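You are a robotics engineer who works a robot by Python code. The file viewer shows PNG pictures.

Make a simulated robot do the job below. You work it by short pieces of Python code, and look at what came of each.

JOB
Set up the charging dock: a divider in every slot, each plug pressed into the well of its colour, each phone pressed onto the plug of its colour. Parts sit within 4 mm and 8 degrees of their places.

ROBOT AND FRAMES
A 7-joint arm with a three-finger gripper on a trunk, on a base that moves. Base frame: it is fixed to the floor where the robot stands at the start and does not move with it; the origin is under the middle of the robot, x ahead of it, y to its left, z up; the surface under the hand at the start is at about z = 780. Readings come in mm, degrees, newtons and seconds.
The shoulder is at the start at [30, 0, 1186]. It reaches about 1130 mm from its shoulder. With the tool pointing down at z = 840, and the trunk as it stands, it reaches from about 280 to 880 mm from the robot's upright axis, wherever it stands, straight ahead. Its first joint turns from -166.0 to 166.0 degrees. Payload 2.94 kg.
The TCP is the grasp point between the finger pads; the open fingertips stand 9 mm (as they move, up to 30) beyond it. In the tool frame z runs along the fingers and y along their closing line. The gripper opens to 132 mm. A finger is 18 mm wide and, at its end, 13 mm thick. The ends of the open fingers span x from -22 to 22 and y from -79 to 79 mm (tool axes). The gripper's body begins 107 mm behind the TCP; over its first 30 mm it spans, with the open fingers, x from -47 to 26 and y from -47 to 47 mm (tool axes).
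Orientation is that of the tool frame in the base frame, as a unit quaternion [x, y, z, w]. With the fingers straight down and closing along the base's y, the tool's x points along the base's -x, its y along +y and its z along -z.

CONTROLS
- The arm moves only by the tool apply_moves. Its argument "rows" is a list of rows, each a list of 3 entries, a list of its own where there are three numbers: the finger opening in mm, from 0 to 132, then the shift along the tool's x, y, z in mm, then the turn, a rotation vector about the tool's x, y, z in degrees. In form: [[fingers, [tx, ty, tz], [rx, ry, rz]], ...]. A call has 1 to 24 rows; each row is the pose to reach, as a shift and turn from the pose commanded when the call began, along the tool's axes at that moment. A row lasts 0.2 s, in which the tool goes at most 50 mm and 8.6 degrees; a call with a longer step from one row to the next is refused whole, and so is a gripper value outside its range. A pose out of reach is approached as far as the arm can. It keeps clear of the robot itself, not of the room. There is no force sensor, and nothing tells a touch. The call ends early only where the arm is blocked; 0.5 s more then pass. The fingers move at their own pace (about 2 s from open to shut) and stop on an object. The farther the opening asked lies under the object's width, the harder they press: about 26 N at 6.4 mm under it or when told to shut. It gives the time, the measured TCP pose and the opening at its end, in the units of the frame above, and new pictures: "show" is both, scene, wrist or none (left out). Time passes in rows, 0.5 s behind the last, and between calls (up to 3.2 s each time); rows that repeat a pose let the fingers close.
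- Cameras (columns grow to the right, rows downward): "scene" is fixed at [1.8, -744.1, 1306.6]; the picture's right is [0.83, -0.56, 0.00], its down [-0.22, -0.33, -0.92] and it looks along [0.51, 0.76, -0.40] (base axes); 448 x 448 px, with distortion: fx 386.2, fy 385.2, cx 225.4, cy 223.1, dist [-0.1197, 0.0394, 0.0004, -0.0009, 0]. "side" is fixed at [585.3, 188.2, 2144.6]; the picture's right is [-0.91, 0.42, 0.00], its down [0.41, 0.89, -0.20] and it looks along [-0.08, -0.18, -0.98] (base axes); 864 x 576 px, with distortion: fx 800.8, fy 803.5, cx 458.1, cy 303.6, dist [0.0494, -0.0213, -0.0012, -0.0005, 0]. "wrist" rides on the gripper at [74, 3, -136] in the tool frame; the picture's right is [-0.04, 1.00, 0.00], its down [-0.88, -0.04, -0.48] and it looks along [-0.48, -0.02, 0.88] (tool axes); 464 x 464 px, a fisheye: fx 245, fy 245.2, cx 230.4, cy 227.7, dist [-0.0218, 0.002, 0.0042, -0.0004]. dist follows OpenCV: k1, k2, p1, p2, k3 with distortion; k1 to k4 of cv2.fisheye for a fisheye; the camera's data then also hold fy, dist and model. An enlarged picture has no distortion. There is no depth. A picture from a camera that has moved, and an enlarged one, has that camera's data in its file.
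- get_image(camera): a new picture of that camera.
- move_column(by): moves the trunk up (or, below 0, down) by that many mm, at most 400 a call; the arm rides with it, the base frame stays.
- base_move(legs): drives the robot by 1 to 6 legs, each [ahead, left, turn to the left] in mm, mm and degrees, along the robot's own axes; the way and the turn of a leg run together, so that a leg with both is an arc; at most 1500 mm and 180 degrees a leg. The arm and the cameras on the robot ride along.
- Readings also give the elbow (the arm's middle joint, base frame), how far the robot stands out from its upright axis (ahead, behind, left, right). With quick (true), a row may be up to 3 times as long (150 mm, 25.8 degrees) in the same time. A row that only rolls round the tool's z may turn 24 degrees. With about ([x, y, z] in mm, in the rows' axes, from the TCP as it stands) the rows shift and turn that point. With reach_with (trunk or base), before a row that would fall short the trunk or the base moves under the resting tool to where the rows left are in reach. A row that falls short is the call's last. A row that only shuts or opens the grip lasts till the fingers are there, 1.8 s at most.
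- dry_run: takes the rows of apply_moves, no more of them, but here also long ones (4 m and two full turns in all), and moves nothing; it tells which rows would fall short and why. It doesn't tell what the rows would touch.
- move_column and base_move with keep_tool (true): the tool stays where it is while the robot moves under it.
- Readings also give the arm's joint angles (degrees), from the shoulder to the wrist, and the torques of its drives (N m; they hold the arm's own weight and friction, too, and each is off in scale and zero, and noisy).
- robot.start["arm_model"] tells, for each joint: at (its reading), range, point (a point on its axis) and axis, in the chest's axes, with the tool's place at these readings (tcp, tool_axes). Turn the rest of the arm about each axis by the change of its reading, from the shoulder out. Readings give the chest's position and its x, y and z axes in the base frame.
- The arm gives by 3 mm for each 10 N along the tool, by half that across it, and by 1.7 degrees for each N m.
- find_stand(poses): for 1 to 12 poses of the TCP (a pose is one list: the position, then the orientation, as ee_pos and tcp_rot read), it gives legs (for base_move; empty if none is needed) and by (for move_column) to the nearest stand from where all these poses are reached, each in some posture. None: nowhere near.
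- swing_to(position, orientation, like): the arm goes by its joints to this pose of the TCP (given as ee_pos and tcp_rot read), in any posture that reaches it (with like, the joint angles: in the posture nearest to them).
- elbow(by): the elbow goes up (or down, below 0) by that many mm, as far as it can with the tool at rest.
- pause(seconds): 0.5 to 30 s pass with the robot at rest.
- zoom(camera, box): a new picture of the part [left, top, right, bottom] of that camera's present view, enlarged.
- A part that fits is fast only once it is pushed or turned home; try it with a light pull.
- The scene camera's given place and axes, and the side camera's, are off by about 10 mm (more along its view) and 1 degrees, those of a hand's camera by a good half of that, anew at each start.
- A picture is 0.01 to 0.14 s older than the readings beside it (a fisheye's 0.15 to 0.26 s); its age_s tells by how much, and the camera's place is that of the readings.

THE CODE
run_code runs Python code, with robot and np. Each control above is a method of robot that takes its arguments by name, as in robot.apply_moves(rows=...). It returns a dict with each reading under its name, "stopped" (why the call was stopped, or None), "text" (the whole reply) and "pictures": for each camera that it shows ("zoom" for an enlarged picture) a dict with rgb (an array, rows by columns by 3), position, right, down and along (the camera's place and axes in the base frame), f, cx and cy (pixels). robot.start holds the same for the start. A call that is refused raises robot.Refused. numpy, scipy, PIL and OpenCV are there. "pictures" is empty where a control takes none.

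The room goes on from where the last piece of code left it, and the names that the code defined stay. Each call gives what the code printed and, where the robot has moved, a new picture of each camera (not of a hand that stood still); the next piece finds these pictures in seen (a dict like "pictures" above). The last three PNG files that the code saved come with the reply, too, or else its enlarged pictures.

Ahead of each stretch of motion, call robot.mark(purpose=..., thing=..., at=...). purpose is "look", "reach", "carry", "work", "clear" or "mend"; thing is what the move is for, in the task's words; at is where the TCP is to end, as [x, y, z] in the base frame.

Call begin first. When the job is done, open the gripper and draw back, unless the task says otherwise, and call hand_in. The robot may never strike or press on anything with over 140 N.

Request:
begin()

```text
The code runs in /workdir/runs/start0.
time: 0.0
ee_pos: [469.4, 82.3, 1125.4]
tcp_rot: [0.0, 1.0, 0.0, -0.001]
width: 131.8
joint angles: [-10.5, -3.3, 19.4, 111.2, 0.0, 52.6, 10.5]
joint torques: [0.19, -14.68, -26.81, -15.18, 0.12, 0.03, 0.1]
elbow: [117.6, 15.4, 1612.8]
trunk travel left (down, up): [-250.0, 290.0]
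robot x, y, heading: [1.0, -1.4, -0.2]
stands out: [527.0, 270.0, 276.0, 270.0]
chest position: [3.9, 1.9, 1185.3]
chest axes: [[1.0, 0.0, -0.0032], [0.0, 1.0, -0.0014], [0.0032, 0.0014, 1.0]]
at 0 s; pictures: scene, wrist, side
```

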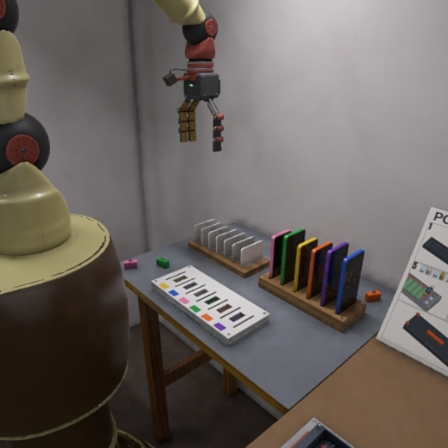

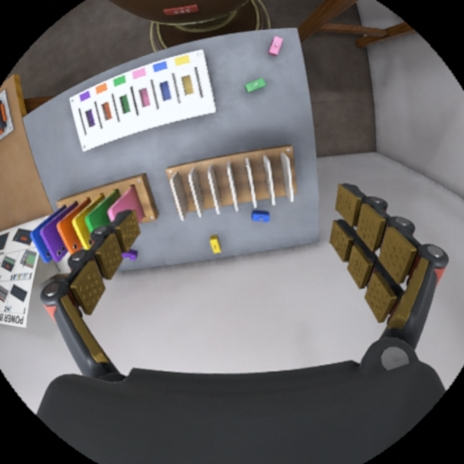

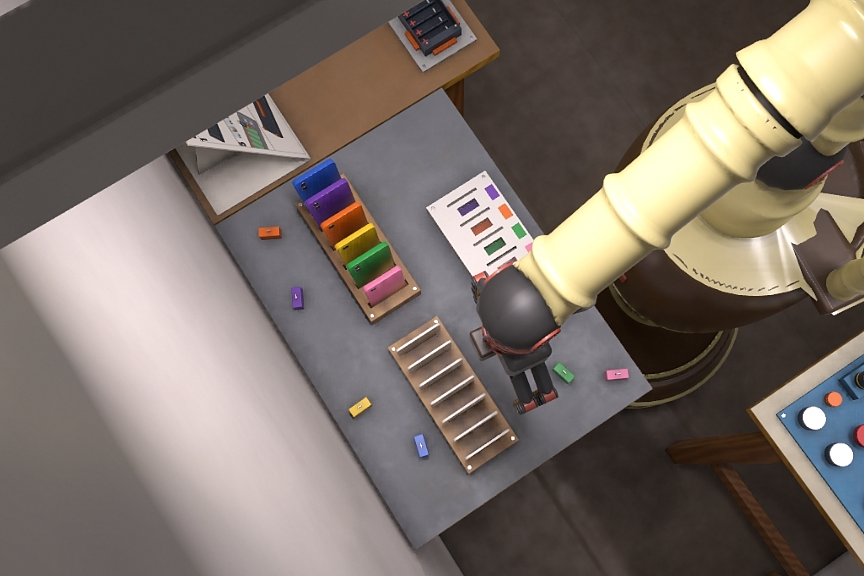

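```python
import numpy as np, cv2
from PIL import Image
print({k:(v if k not in('pictures','text') else None) for k,v in robot.start.items()})
for k,p in robot.start['pictures'].items():
    print(k,{a:(b if a!='rgb' else b.shape) for a,b in p.items()})
Z={}
def zz(cam,box,name):
    r=robot.zoom(camera=cam,box=box)
    p=r['pictures']['zoom']; Z[name]=p
    Image.fromarray(p['rgb']).save(name+'.png')
    print(name,{a:(b if a!='rgb' else b.shape) for a,b in p.items()})
    return p
zz('scene',[145,240,275,370],'s_dock')
zz('scene',[180,190,280,290],'s_div')
zz('scene',[250,205,390,345],'s_ph')
```

```text
{'stopped': None, 'text': None, 'time': 0.0, 'ee_pos': [469.4, 82.3, 1125.4], 'tcp_rot': [0.0, 1.0, 0.0, -0.001], 'width': 131.8, 'joint angles': [-10.5, -3.3, 19.4, 111.2, 0.0, 52.6, 10.5], 'joint torques': [0.19, -14.68, -26.81, -15.18, 0.12, 0.03, 0.1], 'elbow': [117.6, 15.4, 1612.8], 'trunk travel left (down, up)': [-250.0, 290.0], 'robot x, y, heading': [1.0, -1.4, -0.2], 'stands out': [527.0, 270.0, 276.0, 270.0], 'chest position': [3.9, 1.9, 1185.3], 'chest axes': [[1.0, 0.0, -0.0032], [0.0, 1.0, -0.0014], [0.0032, 0.0014, 1.0]], 'pictures': None, 'arm_model': {'at': [-10.46, -3.27, 19.38, 111.19, 0.0, 52.58, 10.45], 'range': [[-164.0, 164.0], [-84.0, 118.0], [-26.0, 95.0], [2.0, 147.0], [-164.0, 164.0], [-115.0, 115.0], [-172.0, 172.0]], 'point': [[26.8, -1.4, -176.8], [26.2, -1.7, 1.2], [12.9, -4.3, 224.3], [112.6, 13.9, 428.0], [240.8, 37.6, 381.4], [460.9, 78.4, 212.1], [461.3, 78.5, 142.1]], 'axis': [[0.0032, 0.0014, -1.0], [-0.1815, 0.9834, 0.0008], [-0.1815, 0.9834, 0.0008], [-0.1815, 0.9834, 0.0008], [0.7842, 0.1452, -0.6033], [-0.1815, 0.9834, 0.0009], [0.0053, 0.0018, -1.0]], 'slides': [False, False, False, False, False, False, False], 'tcp': [462.4,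 78.9, -55.9], 'tool_axes': [[-1.0, 0.0, -0.0053], [0.0, 1.0, 0.0018], [0.0053, 0.0018, -1.0]]}}
scene {'position': array([   1.8, -744.1, 1306.6]), 'right': array([ 0.8287, -0.5597,  0.    ]), 'down': array([-0.2248, -0.3329, -0.9158]), 'along': array([ 0.5126,  0.7589, -0.4017]), 'f': 386.2, 'cx': 225.4, 'cy': 223.1, 'fy': 385.2, 'dist': array([-0.1197,  0.0394,  0.0004, -0.0009,  0.    ]), 'model': 'radial', 'age_s': 0.036, 'rgb': (448, 448, 3)}
wrist {'position': array([ 394.2,   84.3, 1260.8]), 'right': array([ 0.0441,  0.9991, -0.0023]), 'down': array([ 0.8794, -0.0377,  0.4745]), 'along': array([ 0.4741, -0.023 , -0.8802]), 'f': 245.0, 'cx': 230.4, 'cy': 227.7, 'fy': 245.2, 'dist': array([-0.0218,  0.002 ,  0.0042, -0.0004]), 'model': 'fisheye', 'age_s': 0.196, 'rgb': (464, 464, 3)}
side {'position': array([ 585.3,  188.2, 2144.6]), 'right': array([-0.9064,  0.4224,  0.    ]), 'down': array([ 0.4142,  0.8886, -0.197 ]), 'along': array([-0.0832, -0.1785, -0.9804]), 'f': 800.8, 'cx': 458.1, 'cy': 303.6, 'fy': 803.5, 'dist': array([ 0.0494, -0.0213, -0.0012, -0.0005,  0.    ]), 'model': 'radial', 'age_s': 0.036, 'rgb': (576, 864, 3)}
s_dock {'position': array([   1.8, -744.1, 1306.6]), 'right': array([ 0.8287, -0.5597,  0.    ]), 'down': array([-0.2248, -0.3329, -0.9158]), 'along': array([ 0.5126,  0.7589, -0.4017]), 'f': 1295.6, 'cx': 276.7, 'cy': -56.9, 'age_s': 0.036, 'rgb': (448, 448, 3)}
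s_div {'position': array([   1.8, -744.1, 1306.6]), 'right': array([ 0.8287, -0.5597,  0.    ]), 'down': array([-0.2248, -0.3329, -0.9158]), 'along': array([ 0.5126,  0.7589, -0.4017]), 'f': 1715.9, 'cx': 203.3, 'cy': 148.0, 'age_s': 0.036, 'rgb': (448, 448, 3)}
s_ph {'position': array([   1.8, -744.1, 1306.6]), 'right': array([ 0.8287, -0.5597,  0.    ]), 'down': array([-0.2248, -0.3329, -0.9158]), 'along': array([ 0.5126,  0.7589, -0.4017]), 'f': 1187.5, 'cx': -75.9, 'cy': 58.2, 'age_s': 0.036, 'rgb': (448, 448, 3)}
at 0 s; pictures: s_dock.png, s_div.png, s_ph.png
```

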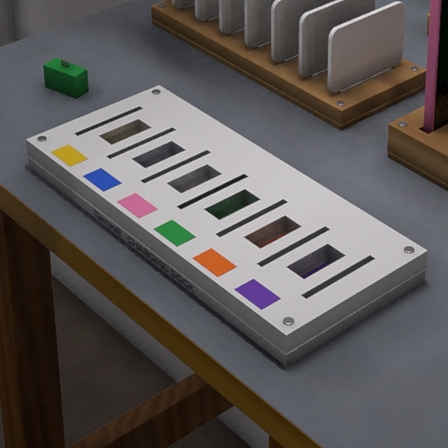

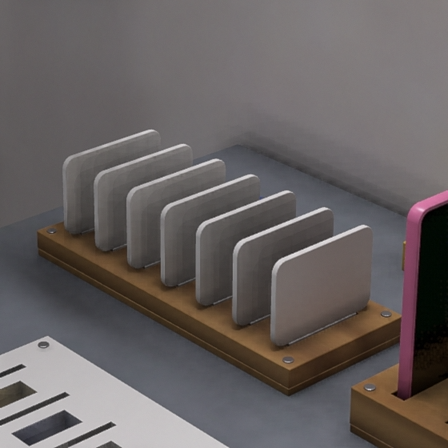

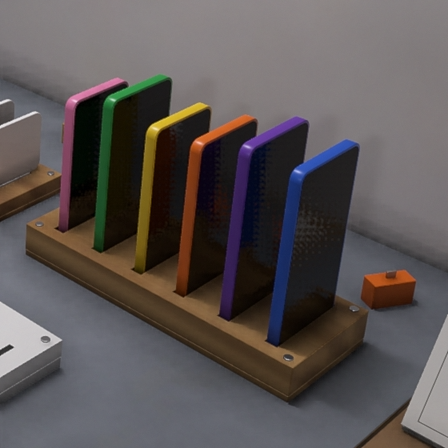

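```python
zz('side',[415,160,565,310],'d_dock')
zz('side',[375,310,545,480],'d_div')
zz('side',[270,150,450,330],'d_ph')
```

```text
d_dock {'position': array([ 585.3,  188.2, 2144.6]), 'right': array([-0.9064,  0.4224,  0.    ]), 'down': array([ 0.4142,  0.8886, -0.197 ]), 'along': array([-0.0832, -0.1785, -0.9804]), 'f': 3091.4, 'cx': 308.9, 'cy': 551.2, 'age_s': 0.036, 'rgb': (576, 864, 3)}
d_div {'position': array([ 585.3,  188.2, 2144.6]), 'right': array([-0.9064,  0.4224,  0.    ]), 'down': array([ 0.4142,  0.8886, -0.197 ]), 'along': array([-0.0832, -0.1785, -0.9804]), 'f': 2726.7, 'cx': 425.3, 'cy': -21.9, 'age_s': 0.036, 'rgb': (576, 864, 3)}
d_ph {'position': array([ 585.3,  188.2, 2144.6]), 'right': array([-0.9064,  0.4224,  0.    ]), 'down': array([ 0.4142,  0.8886, -0.197 ]), 'along': array([-0.0832, -0.1785, -0.9804]), 'f': 2577.9, 'cx': 746.7, 'cy': 491.3, 'age_s': 0.036, 'rgb': (576, 864, 3)}
at 0 s; pictures: d_dock.png, d_div.png, d_ph.png
```

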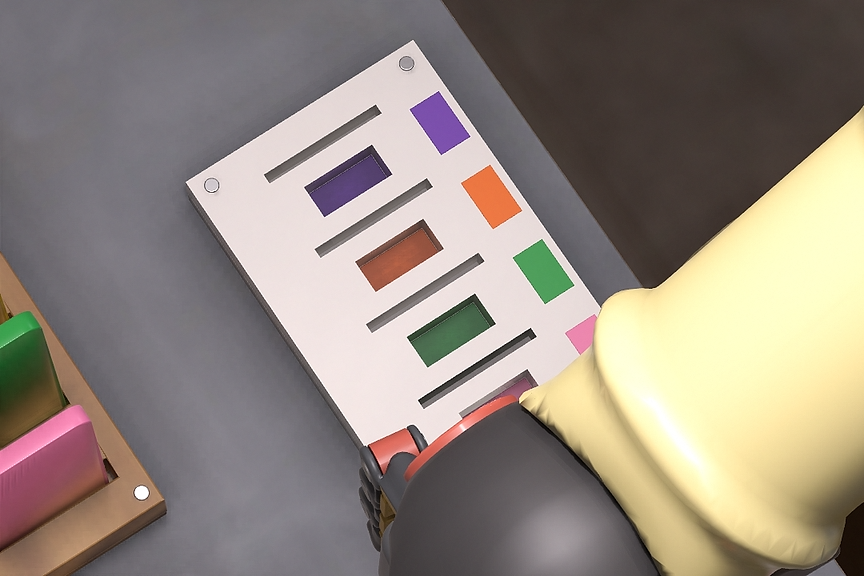

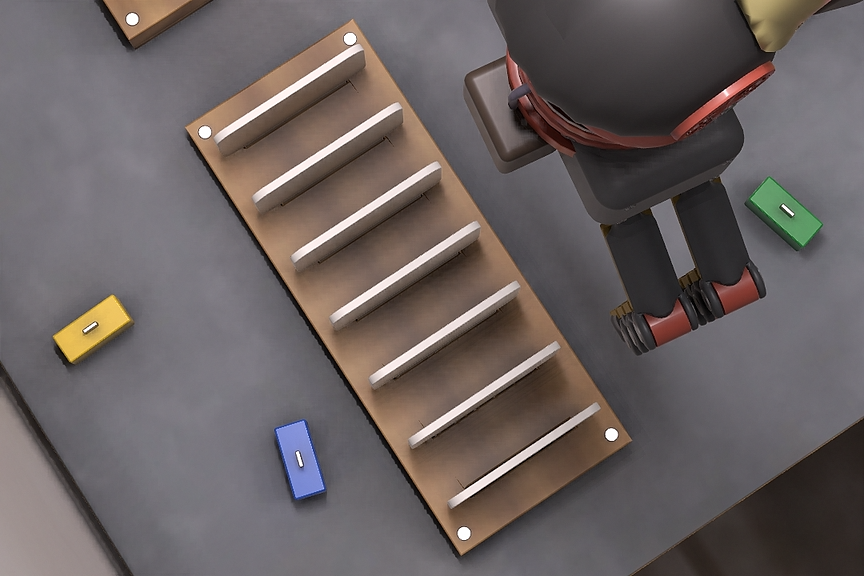

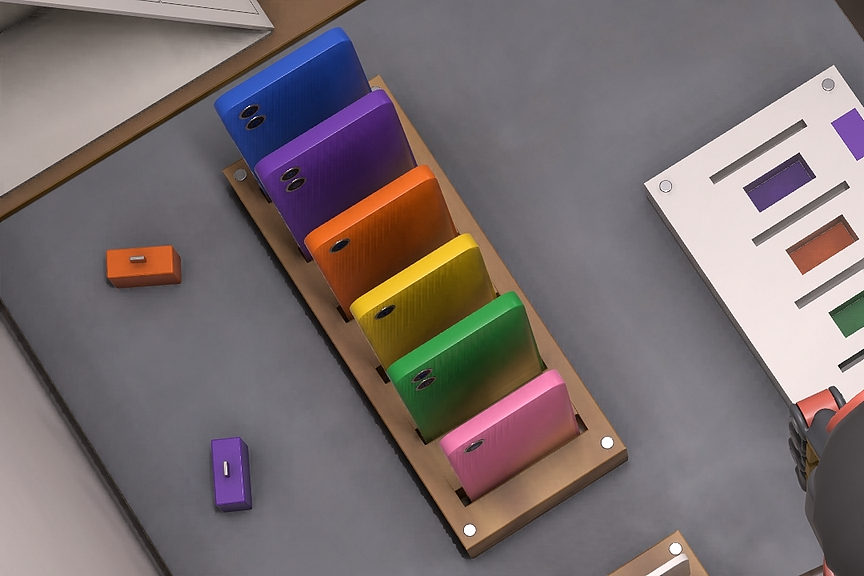

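```python
zz('wrist',[60,20,230,190],'w_dock')
zz('wrist',[155,115,315,275],'w_div')
zz('wrist',[20,150,170,300],'w_ph')
```

```text
w_dock {'position': array([ 394.2,   84.3, 1260.8]), 'right': array([ 0.0441,  0.9991, -0.0023]), 'down': array([ 0.8794, -0.0377,  0.4745]), 'along': array([ 0.4741, -0.023 , -0.8802]), 'f': 326.4, 'cx': 443.3, 'cy': 514.4, 'age_s': 0.196, 'rgb': (464, 464, 3)}
w_div {'position': array([ 394.2,   84.3, 1260.8]), 'right': array([ 0.0441,  0.9991, -0.0023]), 'down': array([ 0.8794, -0.0377,  0.4745]), 'along': array([ 0.4741, -0.023 , -0.8802]), 'f': 627.7, 'cx': 217.3, 'cy': 331.6, 'age_s': 0.196, 'rgb': (464, 464, 3)}
w_ph {'position': array([ 394.2,   84.3, 1260.8]), 'right': array([ 0.0441,  0.9991, -0.0023]), 'down': array([ 0.8794, -0.0377,  0.4745]), 'along': array([ 0.4741, -0.023 , -0.8802]), 'f': 462.1, 'cx': 580.1, 'cy': 240.1, 'age_s': 0.196, 'rgb': (464, 464, 3)}
at 0 s; pictures: w_dock.png, w_div.png, w_ph.png
```

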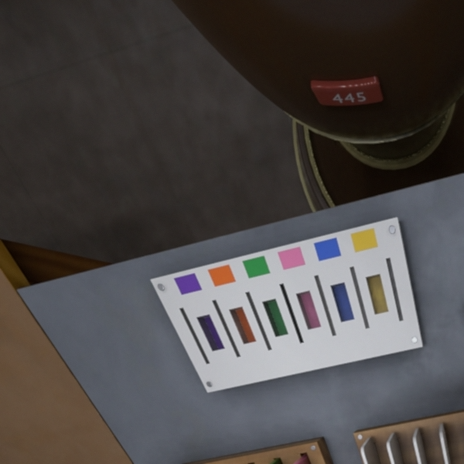

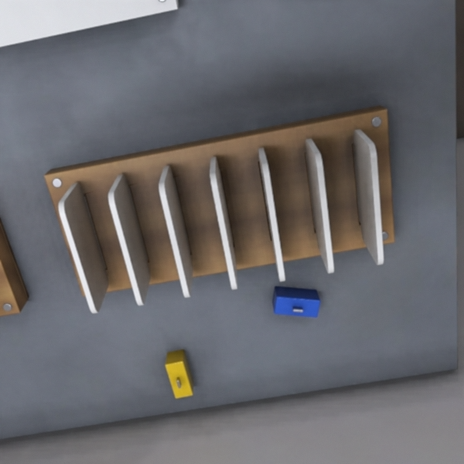

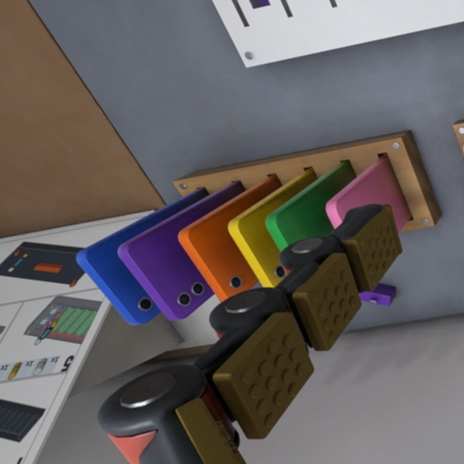

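```python
zz('side',[425,165,525,261],'d_dock2')
zz('scene',[200,285,275,360],'s_dock2')
zz('scene',[145,255,220,330],'s_dock3')
```

```text
d_dock2 {'position': array([ 585.3,  188.2, 2144.6]), 'right': array([-0.9064,  0.4224,  0.    ]), 'down': array([ 0.4142,  0.8886, -0.197 ]), 'along': array([-0.0832, -0.1785, -0.9804]), 'f': 4835.0, 'cx': 330.0, 'cy': 832.1, 'age_s': 0.036, 'rgb': (576, 864, 3)}
s_dock2 {'position': array([   1.8, -744.1, 1306.6]), 'right': array([ 0.8287, -0.5597,  0.    ]), 'down': array([-0.2248, -0.3329, -0.9158]), 'along': array([ 0.5126,  0.7589, -0.4017]), 'f': 2235.3, 'cx': 152.3, 'cy': -360.2, 'age_s': 0.036, 'rgb': (448, 448, 3)}
s_dock3 {'position': array([   1.8, -744.1, 1306.6]), 'right': array([ 0.8287, -0.5597,  0.    ]), 'down': array([-0.2248, -0.3329, -0.9158]), 'along': array([ 0.5126,  0.7589, -0.4017]), 'f': 2258.1, 'cx': 477.8, 'cy': -187.3, 'age_s': 0.036, 'rgb': (448, 448, 3)}
at 0 s; pictures: d_dock2.png, s_dock2.png, s_dock3.png
```

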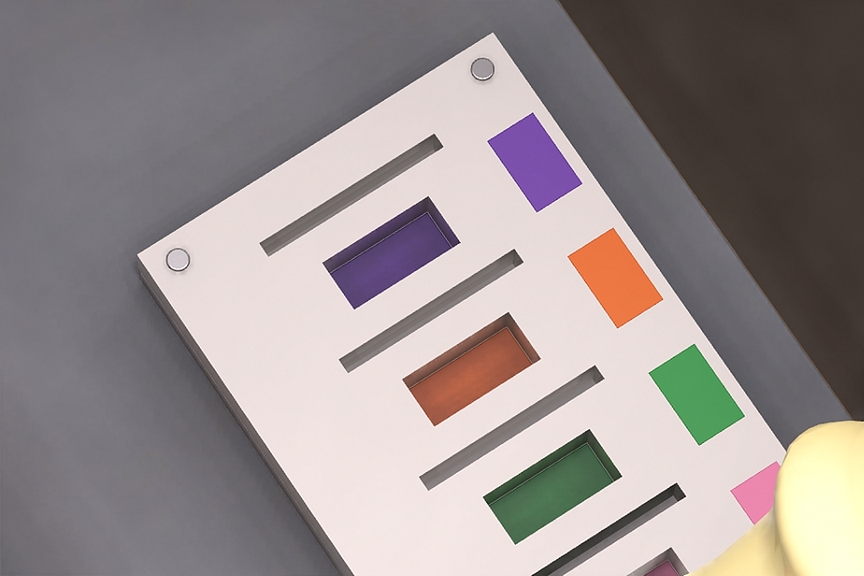

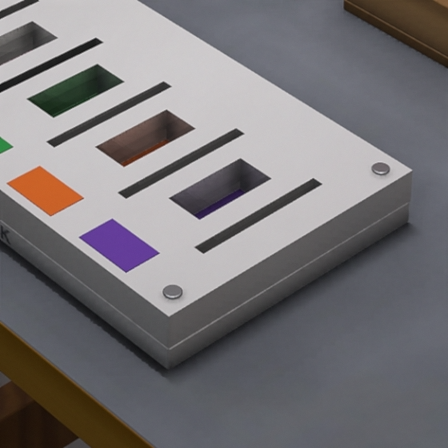

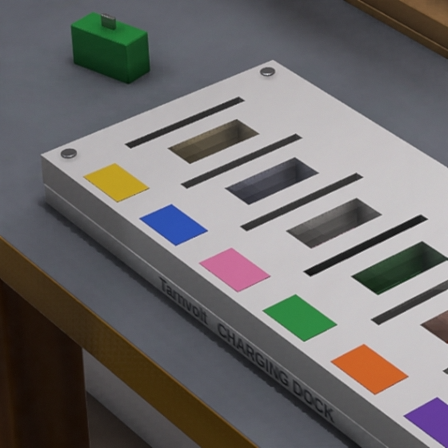

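```python
zz('scene',[110,230,185,305],'s_plug1')
zz('scene',[150,50,255,155],'s_grip')
zz('side',[535,330,640,426],'d_plug1')
```

```text
s_plug1 {'position': array([   1.8, -744.1, 1306.6]), 'right': array([ 0.8287, -0.5597,  0.    ]), 'down': array([-0.2248, -0.3329, -0.9158]), 'along': array([ 0.5126,  0.7589, -0.4017]), 'f': 2255.5, 'cx': 684.1, 'cy': -39.9, 'age_s': 0.036, 'rgb': (448, 448, 3)}
s_grip {'position': array([   1.8, -744.1, 1306.6]), 'right': array([ 0.8287, -0.5597,  0.    ]), 'down': array([-0.2248, -0.3329, -0.9158]), 'along': array([ 0.5126,  0.7589, -0.4017]), 'f': 1572.5, 'cx': 319.7, 'cy': 727.0, 'age_s': 0.036, 'rgb': (448, 448, 3)}
d_plug1 {'position': array([ 585.3,  188.2, 2144.6]), 'right': array([-0.9064,  0.4224,  0.    ]), 'down': array([ 0.4142,  0.8886, -0.197 ]), 'along': array([-0.0832, -0.1785, -0.9804]), 'f': 4826.5, 'cx': -346.6, 'cy': -158.4, 'age_s': 0.036, 'rgb': (576, 864, 3)}
at 0 s; pictures: s_plug1.png, s_grip.png, d_plug1.png
```

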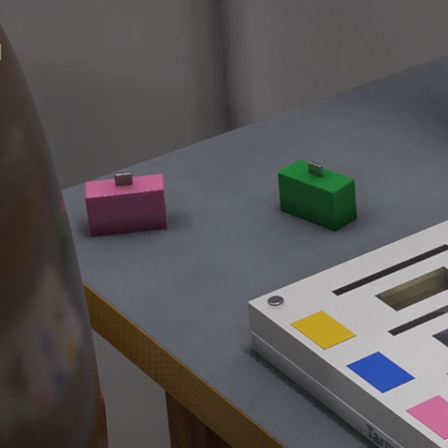

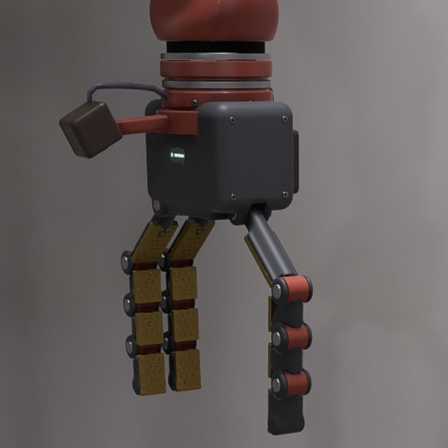

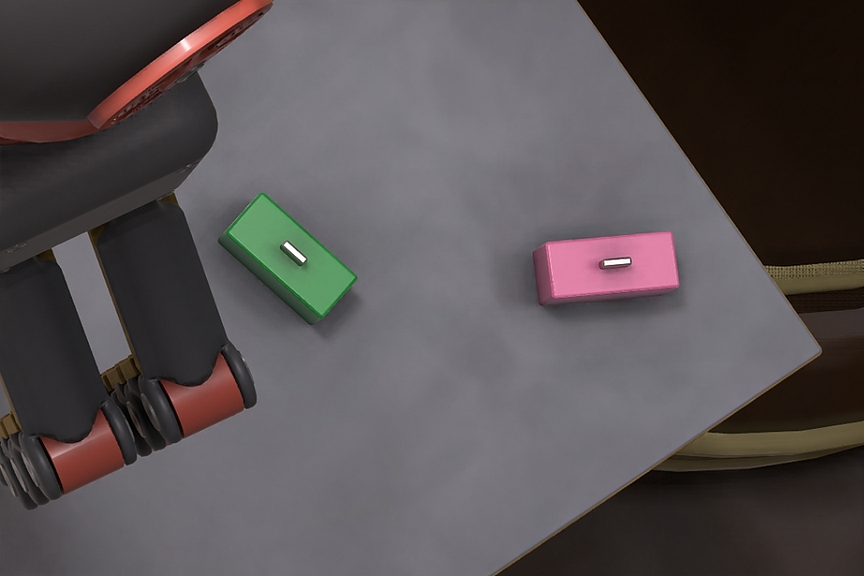

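```python
from scipy.spatial.transform import Rotation as Rot
from scipy.optimize import least_squares
np.set_printoptions(precision=2,suppress=True,linewidth=150)
def camR(p):
    R=np.stack([p['right'],p['down'],p['along']],1)
    U,S,Vt=np.linalg.svd(R); return U@Vt
def ray(p,uv):
    d=np.array([(uv[0]-p['cx'])/p['f'],(uv[1]-p['cy'])/p['f'],1.]); d=camR(p)@d
    return np.array(p['position'],float),d/np.linalg.norm(d)
def tri(rs):
    A=np.zeros((3,3));b=np.zeros(3)
    for o,d in rs:
        M=np.eye(3)-np.outer(d,d);A+=M;b+=M@o
    X=np.linalg.solve(A,b)
    return X,[np.linalg.norm(np.cross(X-o,d)) for o,d in rs]
obs={'dk_a':[('s_dock',(289,321)),('d_dock',(406,63)),('w_dock',(161,287))],
'dk_b':[('s_dock',(409,250)),('d_dock',(212,185)),('w_dock',(209,384))],
'dk_c':[('s_dock',(42,139)),('w_dock',(392,230))],
'dk_d':[('s_dock',(156,92)),('w_dock',(415,340))],
'dv_a':[('s_div',(288,359)),('d_div',(350,39)),('w_div',(57,182))],
'dv_b':[('s_div',(386,313)),('d_div',(205,132))],
'dv_c':[('s_div',(51,231)),('d_div',(611,435)),('w_div',(377,121))],
'dv_d':[('d_div',(464,533)),('w_div',(384,235))],
'ph_a':[('s_ph',(288,357)),('w_ph',(183,186))],
'ph_b':[('s_ph',(353,309)),('d_ph',(240,175))],
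'ph_c':[('s_ph',(38,225)),('d_ph',(607,442)),('w_ph',(396,146))],
'ph_d':[('d_ph',(470,530)),('w_ph',(426,222))],
'pk':[('s_plug1',(123,175)),('d_plug1',(617,262))],
'gr':[('s_plug1',(315,163)),('d_plug1',(294,252))],
'or':[('s_ph',(391,271)),('d_ph',(138,258))],
'bl':[('d_div',(299,459)),('w_div',(298,310))],
'ye':[('d_div',(90,327)),('w_div',(180,383))],
'pu':[('d_ph',(226,468)),('w_ph',(374,297))],
}
P0={}
for k,o in obs.items():
    X,e=tri([ray(Z[n],uv) for n,uv in o]);P0[k]=X;print(k,X,np.array(e))
```

```text
dk_a [ 335.24 -245.76  802.27] [9.9  1.8  8.78]
dk_b [ 439.7  -231.65  799.08] [7.7  2.2  6.39]
dk_c [299.73  25.87 799.24] [13.48 13.48]
dk_d [404.97  42.08 793.96] [11.91 11.91]
dv_a [520.68 -47.59 788.69] [9.68 3.01 6.79]
dv_b [607.99 -37.31 789.71] [5.54 5.54]
dv_c [488.73 187.59 787.  ] [14.47  4.65 11.09]
dv_d [567.58 202.38 794.56] [3.84 3.84]
ph_a [ 559.55 -345.68  806.  ] [3.22 3.22]
ph_b [ 647.7  -332.27  803.17] [0.73 0.73]
ph_c [ 529.57 -113.89  799.57] [7.05 2.48 4.67]
ph_d [613.39 -99.58 797.09] [0.76 0.76]
pk [288.28 161.15 800.42] [11.01 11.01]
gr [367.21 120.57 800.36] [9.74 9.74]
or [ 716.42 -313.97  799.22] [1. 1.]
bl [626.46 136.31 799.46] [3.1 3.1]
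ye [694.08  34.46 797.02] [2.73 2.73]
pu [ 718.66 -188.74  787.44] [0.13 0.13]
at 0 s; pictures: none, as the robot has not moved
```

```python
import time, pickle
lib = r'''
import numpy as np, cv2
from PIL import Image
from scipy.spatial.transform import Rotation as Rot
from scipy.optimize import least_squares
from scipy.ndimage import map_coordinates, gaussian_filter1d
def camR(p):
    R=np.stack([p['right'],p['down'],p['along']],1).astype(float)
    U,S,Vt=np.linalg.svd(R); return U@Vt
def rv(v): return Rot.from_rotvec(np.radians(np.asarray(v,float))).as_matrix()
def Rz(a):
    c,s=np.cos(np.radians(a)),np.sin(np.radians(a)); return np.array([[c,-s,0],[s,c,0],[0,0,1.]])
class View:
    def __init__(s,cam,p,name=None):
        s.cam=cam; s.name=name; s.R0=camR(p); s.t0=np.array(p['position'],float); s.raw=p; s.tiles=[]
    def add(s,p): s.tiles.append((p['rgb'],p['f'],p['cx'],p['cy']))
    def rawpix(s,Xc):
        p=s.raw; Xc=np.atleast_2d(Xc); d=p['dist']
        if p['model']=='fisheye':
            r=np.hypot(Xc[:,0],Xc[:,1]); th=np.arctan2(r,Xc[:,2])
            td=th*(1+d[0]*th**2+d[1]*th**4+d[2]*th**6+d[3]*th**8); k=td/np.maximum(r,1e-9)
            x,y=Xc[:,0]*k,Xc[:,1]*k
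        else:
            a,b=Xc[:,0]/Xc[:,2],Xc[:,1]/Xc[:,2]; r2=a*a+b*b; k=1+d[0]*r2+d[1]*r2**2+d[4]*r2**3
            x=a*k+2*d[2]*a*b+d[3]*(r2+2*a*a); y=b*k+d[2]*(r2+2*b*b)+2*d[3]*a*b
        return np.stack([p['f']*x+p['cx'],p['fy']*y+p['cy']],1)
    def sample(s,n,raw=True):
        sh=n.shape[:-1]; n=n.reshape(-1,2); out=np.zeros((len(n),3),np.float32); best=np.zeros(len(n))
        idx=-np.ones(len(n),int)
        for i,(im,f,cx,cy) in enumerate(s.tiles):
            u=n[:,0]*f+cx; v=n[:,1]*f+cy; H,W=im.shape[:2]
            m=np.minimum(np.minimum(u-2,W-3-u),np.minimum(v-2,H-3-v))
            sc=np.where(m>0,f*(0.6+0.4*np.minimum(m,60)/60),0); k=sc>best; best[k]=sc[k]; idx[k]=i
        for i in np.unique(idx):
            k=idx==i
            if i<0:
                if not raw: out[k]=np.nan; continue
                uv=s.rawpix(np.c_[n[k],np.ones(k.sum())]); im=s.raw['rgb']; u,v=uv[:,0],uv[:,1]
            else:
                im,f,cx,cy=s.tiles[i]; u=n[k,0]*f+cx; v=n[k,1]*f+cy
            out[k]=np.stack([map_coordinates(im[...,c],[v,u],order=1,output=np.float32) for c in range(3)],1)
        return out.reshape(sh+(3,))
'''
open('lib.py','w').write(lib); exec(lib)
def tiles(view,box,tw,th,ov=0.2):
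    l,t,r,b=box; H,W=view.raw['rgb'].shape[:2]
    l=max(0,l);t=max(0,t);r=min(W,r);b=min(H,b)
    nx=max(1,int(np.ceil((r-l-tw*ov)/(tw*(1-ov))))); ny=max(1,int(np.ceil((b-t-th*ov)/(th*(1-ov)))))
    xs=np.linspace(l,r-tw,nx) if nx>1 else [np.clip((l+r-tw)/2,0,W-tw)]
    ys=np.linspace(t,b-th,ny) if ny>1 else [np.clip((t+b-th)/2,0,H-th)]
    for y in ys:
        for x in xs:
            view.add(robot.zoom(camera=view.cam,box=[int(x),int(y),int(x)+tw,int(y)+th])['pictures']['zoom'])
t0=time.time()
V={}
for c in ['scene','side','wrist']:
    V[c+'0']=View(c,robot.start['pictures'][c],c+'0')
tiles(V['scene0'],[115,205,395,350],75,75)
tiles(V['scene0'],[160,60,235,160],75,75)
tiles(V['side0'],[245,150,645,490],144,96)
tiles(V['wrist0'],[25,25,310,280],77,77)
tiles(V['wrist0'],[320,170,450,330],77,77)
tiles(V['wrist0'],[30,270,130,330],77,77)
print(time.time()-t0,[len(v.tiles) for v in V.values()])
Image.fromarray(V['wrist0'].tiles[1][0]).save('a.png')
import os; print(os.cpu_count())
```

```text
83.73427748680115 [17, 20, 28]
2
at 0 s; pictures: a.png
```

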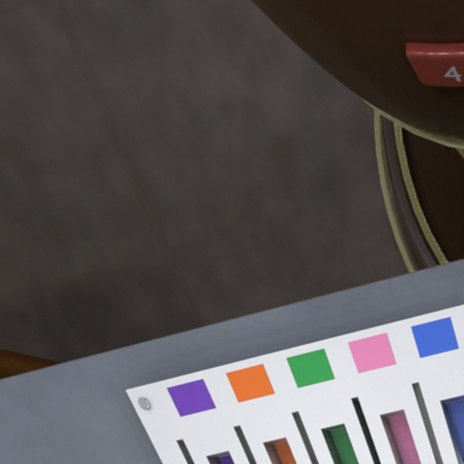

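```python
lib2 = r'''
def pose(view,P):
    c=P['cam_'+view.cam]; R=view.R0@rv(c[3:]); t=view.t0+view.R0@c[:3]
    k='v_'+view.name
    if k in P: R=rv(P[k][3:])@R; t=t+P[k][:3]
    return R,t
def proj(view,P,X):
    R,t=pose(view,P); Xc=(np.asarray(X,float)-t)@R; return Xc[...,:2]/Xc[...,2:3]
def fr(f,L): # frame [x,y,z,yaw]
    return np.asarray(L,float)@Rz(f[3]).T+np.asarray(f[:3])
def ortho(view,P,f,xr,yr,z=0,s=4):
    # rows: local x downward (away from robot), columns: local y rightward
    xs=np.arange(xr[0],xr[1],1/s); ys=np.arange(yr[0],yr[1],1/s)
    L=np.stack(np.broadcast_arrays(xs[:,None],ys[None,:],z),-1)
    return np.clip(view.sample(proj(view,P,fr(f,L))),0,255).astype(np.uint8)
def grid(im,xr,yr,s,step=10):
    im=im.copy()
    for x in range(int(np.ceil(xr[0]/step))*step,int(xr[1]),step):
        r=int(round((x-xr[0])*s)); cv2.line(im,(0,r),(6,r),(255,255,0),1); cv2.putText(im,str(x),(8,r+4),0,0.35,(255,255,0),1)
    for y in range(int(np.ceil(yr[0]/step))*step,int(yr[1]),step):
        c=int(round((y-yr[0])*s)); cv2.line(im,(c,0),(c,6),(255,255,0),1); cv2.putText(im,str(y),(c-10,18),0,0.35,(255,255,0),1)
    return im
def solve(P,keys,fun,loss='linear',f_scale=1.0,cov=False,**kw):
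    sizes=[np.size(P[k]) for k in keys]
    def un(x):
        Q=dict(P); i=0
        for k,n in zip(keys,sizes): Q[k]=x[i:i+n].copy(); i+=n
        return Q
    x0=np.concatenate([np.atleast_1d(np.asarray(P[k],float)) for k in keys])
    r=least_squares(lambda x:fun(un(x)),x0,loss=loss,f_scale=f_scale,x_scale='jac',**kw)
    Q=un(r.x)
    if cov:
        sd=np.sqrt(np.diag(np.linalg.pinv(r.jac.T@r.jac))); S=un(sd); return Q,r,{k:S[k] for k in keys}
    return Q,r
'''
open('lib2.py','w').write(lib2); exec(lib2)
vm={'s':'scene0','d':'side0','w':'wrist0'}
pts=[]
for k,o in obs.items():
    for n,uv in o:
        p=Z[n]; pts.append((k,vm[n[0]],np.array([(uv[0]-p['cx'])/p['f'],(uv[1]-p['cy'])/p['f']]),p['f']))
P={'cam_scene':np.zeros(6),'cam_side':np.zeros(6),'cam_wrist':np.zeros(6),
 'dk':np.array([370,-102,800,7.5]),'dk_s':np.array([53.,137]),'dv':np.array([545,76,793,7.5]),'dv_s':np.array([43.,119]),
 'ph':np.array([588,-222,803,7.5]),'ph_s':np.array([43.,118])}
for k in ['pk','gr','or','bl','ye','pu']: P['t_'+k]=P0[k][:2].copy()
P['tz']=np.array([805.])
sg={'a':(-1,-1),'b':(1,-1),'c':(-1,1),'d':(1,1)}
def ptX(k,P):
    if '_' in k:
        b,c=k.split('_'); return fr(P[b],[sg[c][0]*P[b+'_s'][0],sg[c][1]*P[b+'_s'][1],0])
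    return np.r_[P['t_'+k],P['tz']]
def priors(P):
    return np.r_[P['cam_scene']/[6,6,12,.6,.6,.6],P['cam_side']/[6,6,12,.6,.6,.6],P['cam_wrist']/[3,3,6,.35,.35,.35]]
def f0(P):
    return np.r_[np.concatenate([(proj(V[v],P,ptX(k,P))-n)*f/1.0 for k,v,n,f in pts]),priors(P)]
P,r,S=solve(P,list(P),f0,cov=True)
for k in P: print(k,P[k],S[k])
print(r.fun)
ims=[grid(ortho(V[v],P,P['dk'],(-70,70),(-150,150),-1,4),(-70,70),(-150,150),4) for v in ['side0','wrist0','scene0']]
for i,im in enumerate(ims): Image.fromarray(im).save(f'o{i}.png')
```

```text
cam_scene [ -6.14  -4.49 -17.82   0.46  -0.53  -0.39] [4.4  4.68 7.98 0.2  0.23 0.15]
cam_side [ 1.33  2.13  6.71 -0.11 -0.05 -0.01] [4.89 5.09 8.66 0.24 0.23 0.24]
cam_wrist [-0.85  1.08  6.7  -0.64  0.06 -0.08] [2.81 2.71 4.53 0.24 0.23 0.22]
dk [370.75 -95.17 804.82   8.25] [3.64 3.33 6.11 0.26]
dk_s [ 52.51 136.23] [0.52 1.24]
dv [545.66  81.08 800.55   8.3 ] [4.06 3.39 6.41 0.25]
dv_s [ 42.67 116.27] [0.44 1.08]
ph [ 588.65 -213.99  810.85    8.34] [4.11 3.95 6.18 0.27]
ph_s [ 42.77 116.17] [0.46 1.08]
t_pk [282.73 168.69] [3.93 3.6 ]
t_gr [362.33 128.72] [3.79 3.42]
t_or [ 715.65 -304.05] [4.84 4.68]
t_bl [628.27 137.07] [4.5 3.6]
t_ye [694.04  37.18] [4.79 3.5 ]
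t_pu [ 716.72 -177.77] [4.84 4.01]
tz [808.38] [6.24]
[-0.47  0.1  -0.08  0.2  -0.01  0.25 -0.15 -0.05 -0.44 -0.36  0.42 -0.09  0.22 -0.18  0.26 -0.31  0.03  0.04 -0.33 -0.35 -0.13  0.24 -0.11 -0.26
  0.36  0.29 -0.23  0.36  0.05  0.02  0.35 -0.53  0.31 -0.37 -0.24  0.14  0.07  0.35  0.05  0.15 -0.07  0.33  0.73 -0.19  0.63 -0.49  0.16 -0.13
  0.97 -0.87  0.29  0.15  0.09 -0.93 -0.29 -0.11 -0.01 -0.83 -0.31 -0.61 -0.16 -0.15 -0.04  1.18 -0.07  0.33 -0.47 -0.14 -0.3  -0.24 -0.16  0.04
  0.04 -0.29  0.06  0.51 -0.87 -0.27  0.96 -0.13 -0.49  2.79 -1.02 -0.75 -1.48  0.76 -0.88 -0.65  0.22  0.35  0.56 -0.18 -0.09 -0.02 -0.28  0.36
  1.12 -1.84  0.16 -0.23]
at 0 s; pictures: o0.png, o1.png, o2.png
```

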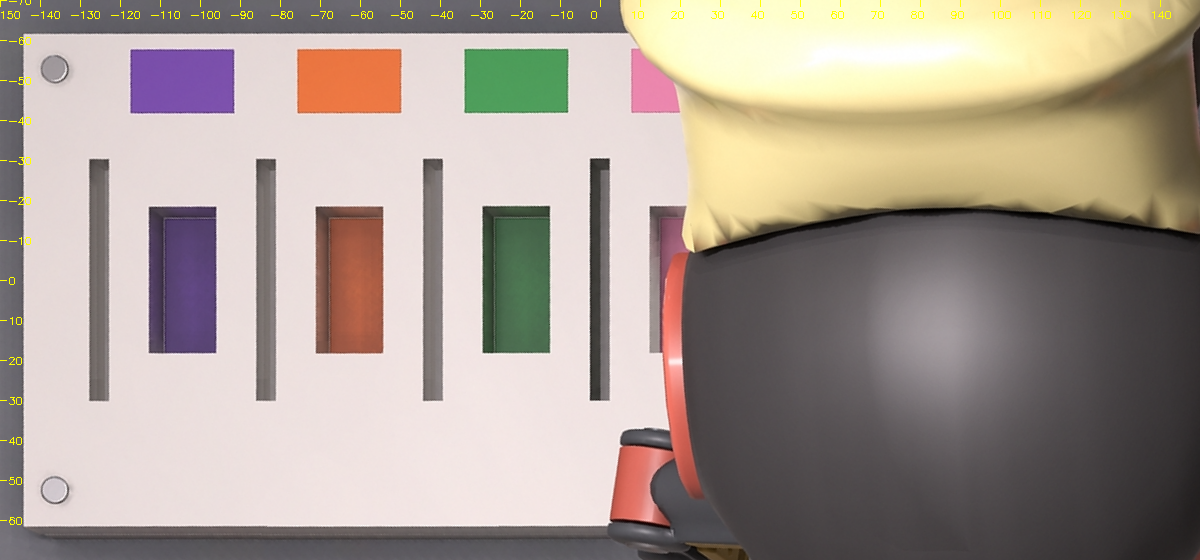

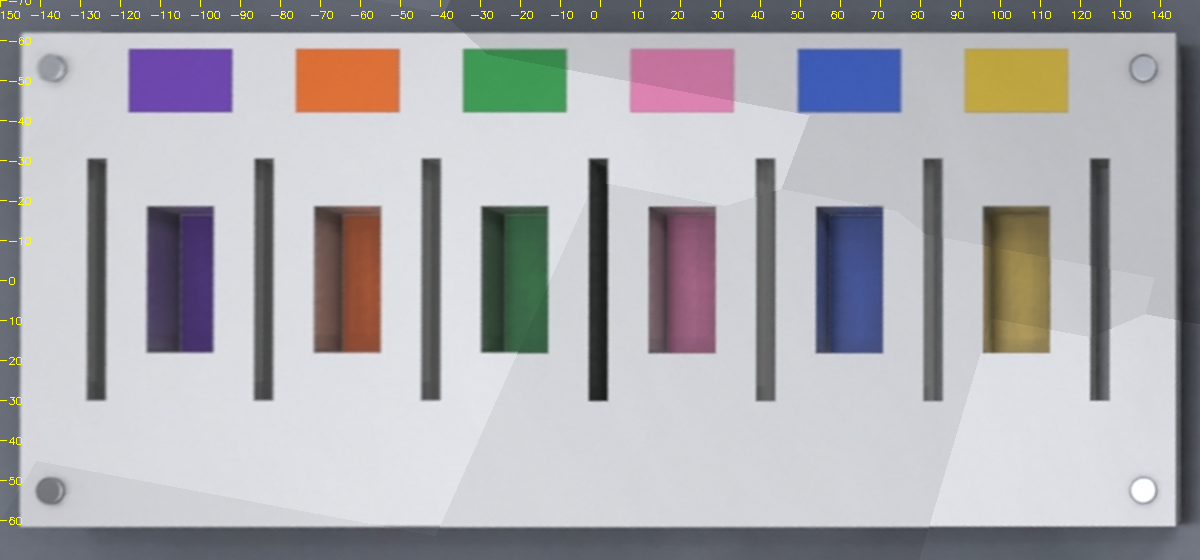

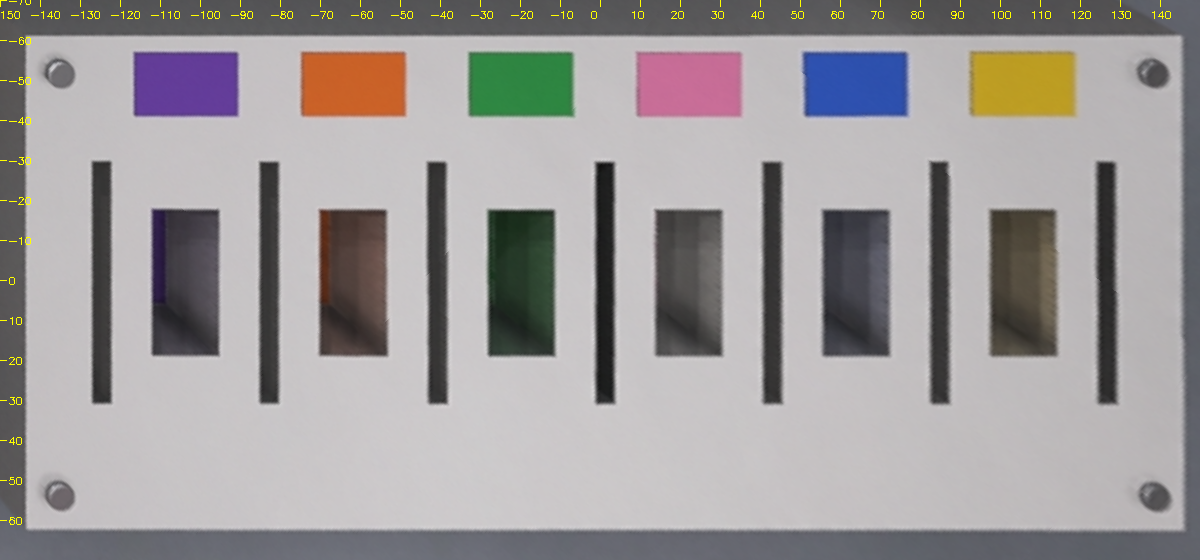

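```python
def stack(ims,ax=0):
    if ax==0:
        w=max(i.shape[1] for i in ims); return np.vstack([np.pad(i,((0,2),(0,w-i.shape[1]),(0,0))) for i in ims])
    h=max(i.shape[0] for i in ims); return np.hstack([np.pad(i,((0,h-i.shape[0]),(0,2),(0,0))) for i in ims])
def vplane(view,P,f,y,xr,zr,s=4):
    # plane of constant local y; columns local x, rows local z (down)
    xs=np.arange(xr[0],xr[1],1/s); zs=np.arange(zr[1],zr[0],-1/s)
    L=np.stack(np.broadcast_arrays(xs[None,:],y,zs[:,None]),-1)
    im=np.clip(view.sample(proj(view,P,fr(f,L))),0,255).astype(np.uint8)
    for z in range(int(np.ceil(zr[0]/10))*10,int(zr[1]),10):
        r=int(round((zr[1]-z)*s)); cv2.line(im,(0,r),(6,r),(255,255,0),1); cv2.putText(im,str(z),(8,r+4),0,0.35,(255,255,0),1)
    for x in range(int(np.ceil(xr[0]/10))*10,int(xr[1]),10):
        c=int(round((x-xr[0])*s)); cv2.line(im,(c,0),(c,6),(255,255,0),1); cv2.putText(im,str(x),(c-10,18),0,0.35,(255,255,0),1)
    return im
def og(v,f,xr,yr,z,s=4,step=10): return grid(ortho(V[v],P,f,xr,yr,z,s),xr,yr,s,step)
Image.fromarray(stack([og('side0',P['dv'],(-60,60),(-135,135),-1),og('wrist0',P['dv'],(-60,60),(-135,135),-1)])).save('o0.png')
Image.fromarray(stack([og('side0',P['dv'],(-60,60),(-135,135),49),og('wrist0',P['dv'],(-60,60),(-135,135),49)])).save('o1.png')
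Image.fromarray(stack([vplane(V['scene0'],P,P['dv'],-104,(-60,60),(-25,70),5),vplane(V['scene0'],P,P['ph'],-100,(-60,60),(-35,150),5)],1)).save('o2.png')
```

```text
at 0 s; pictures: o0.png, o1.png, o2.png
```

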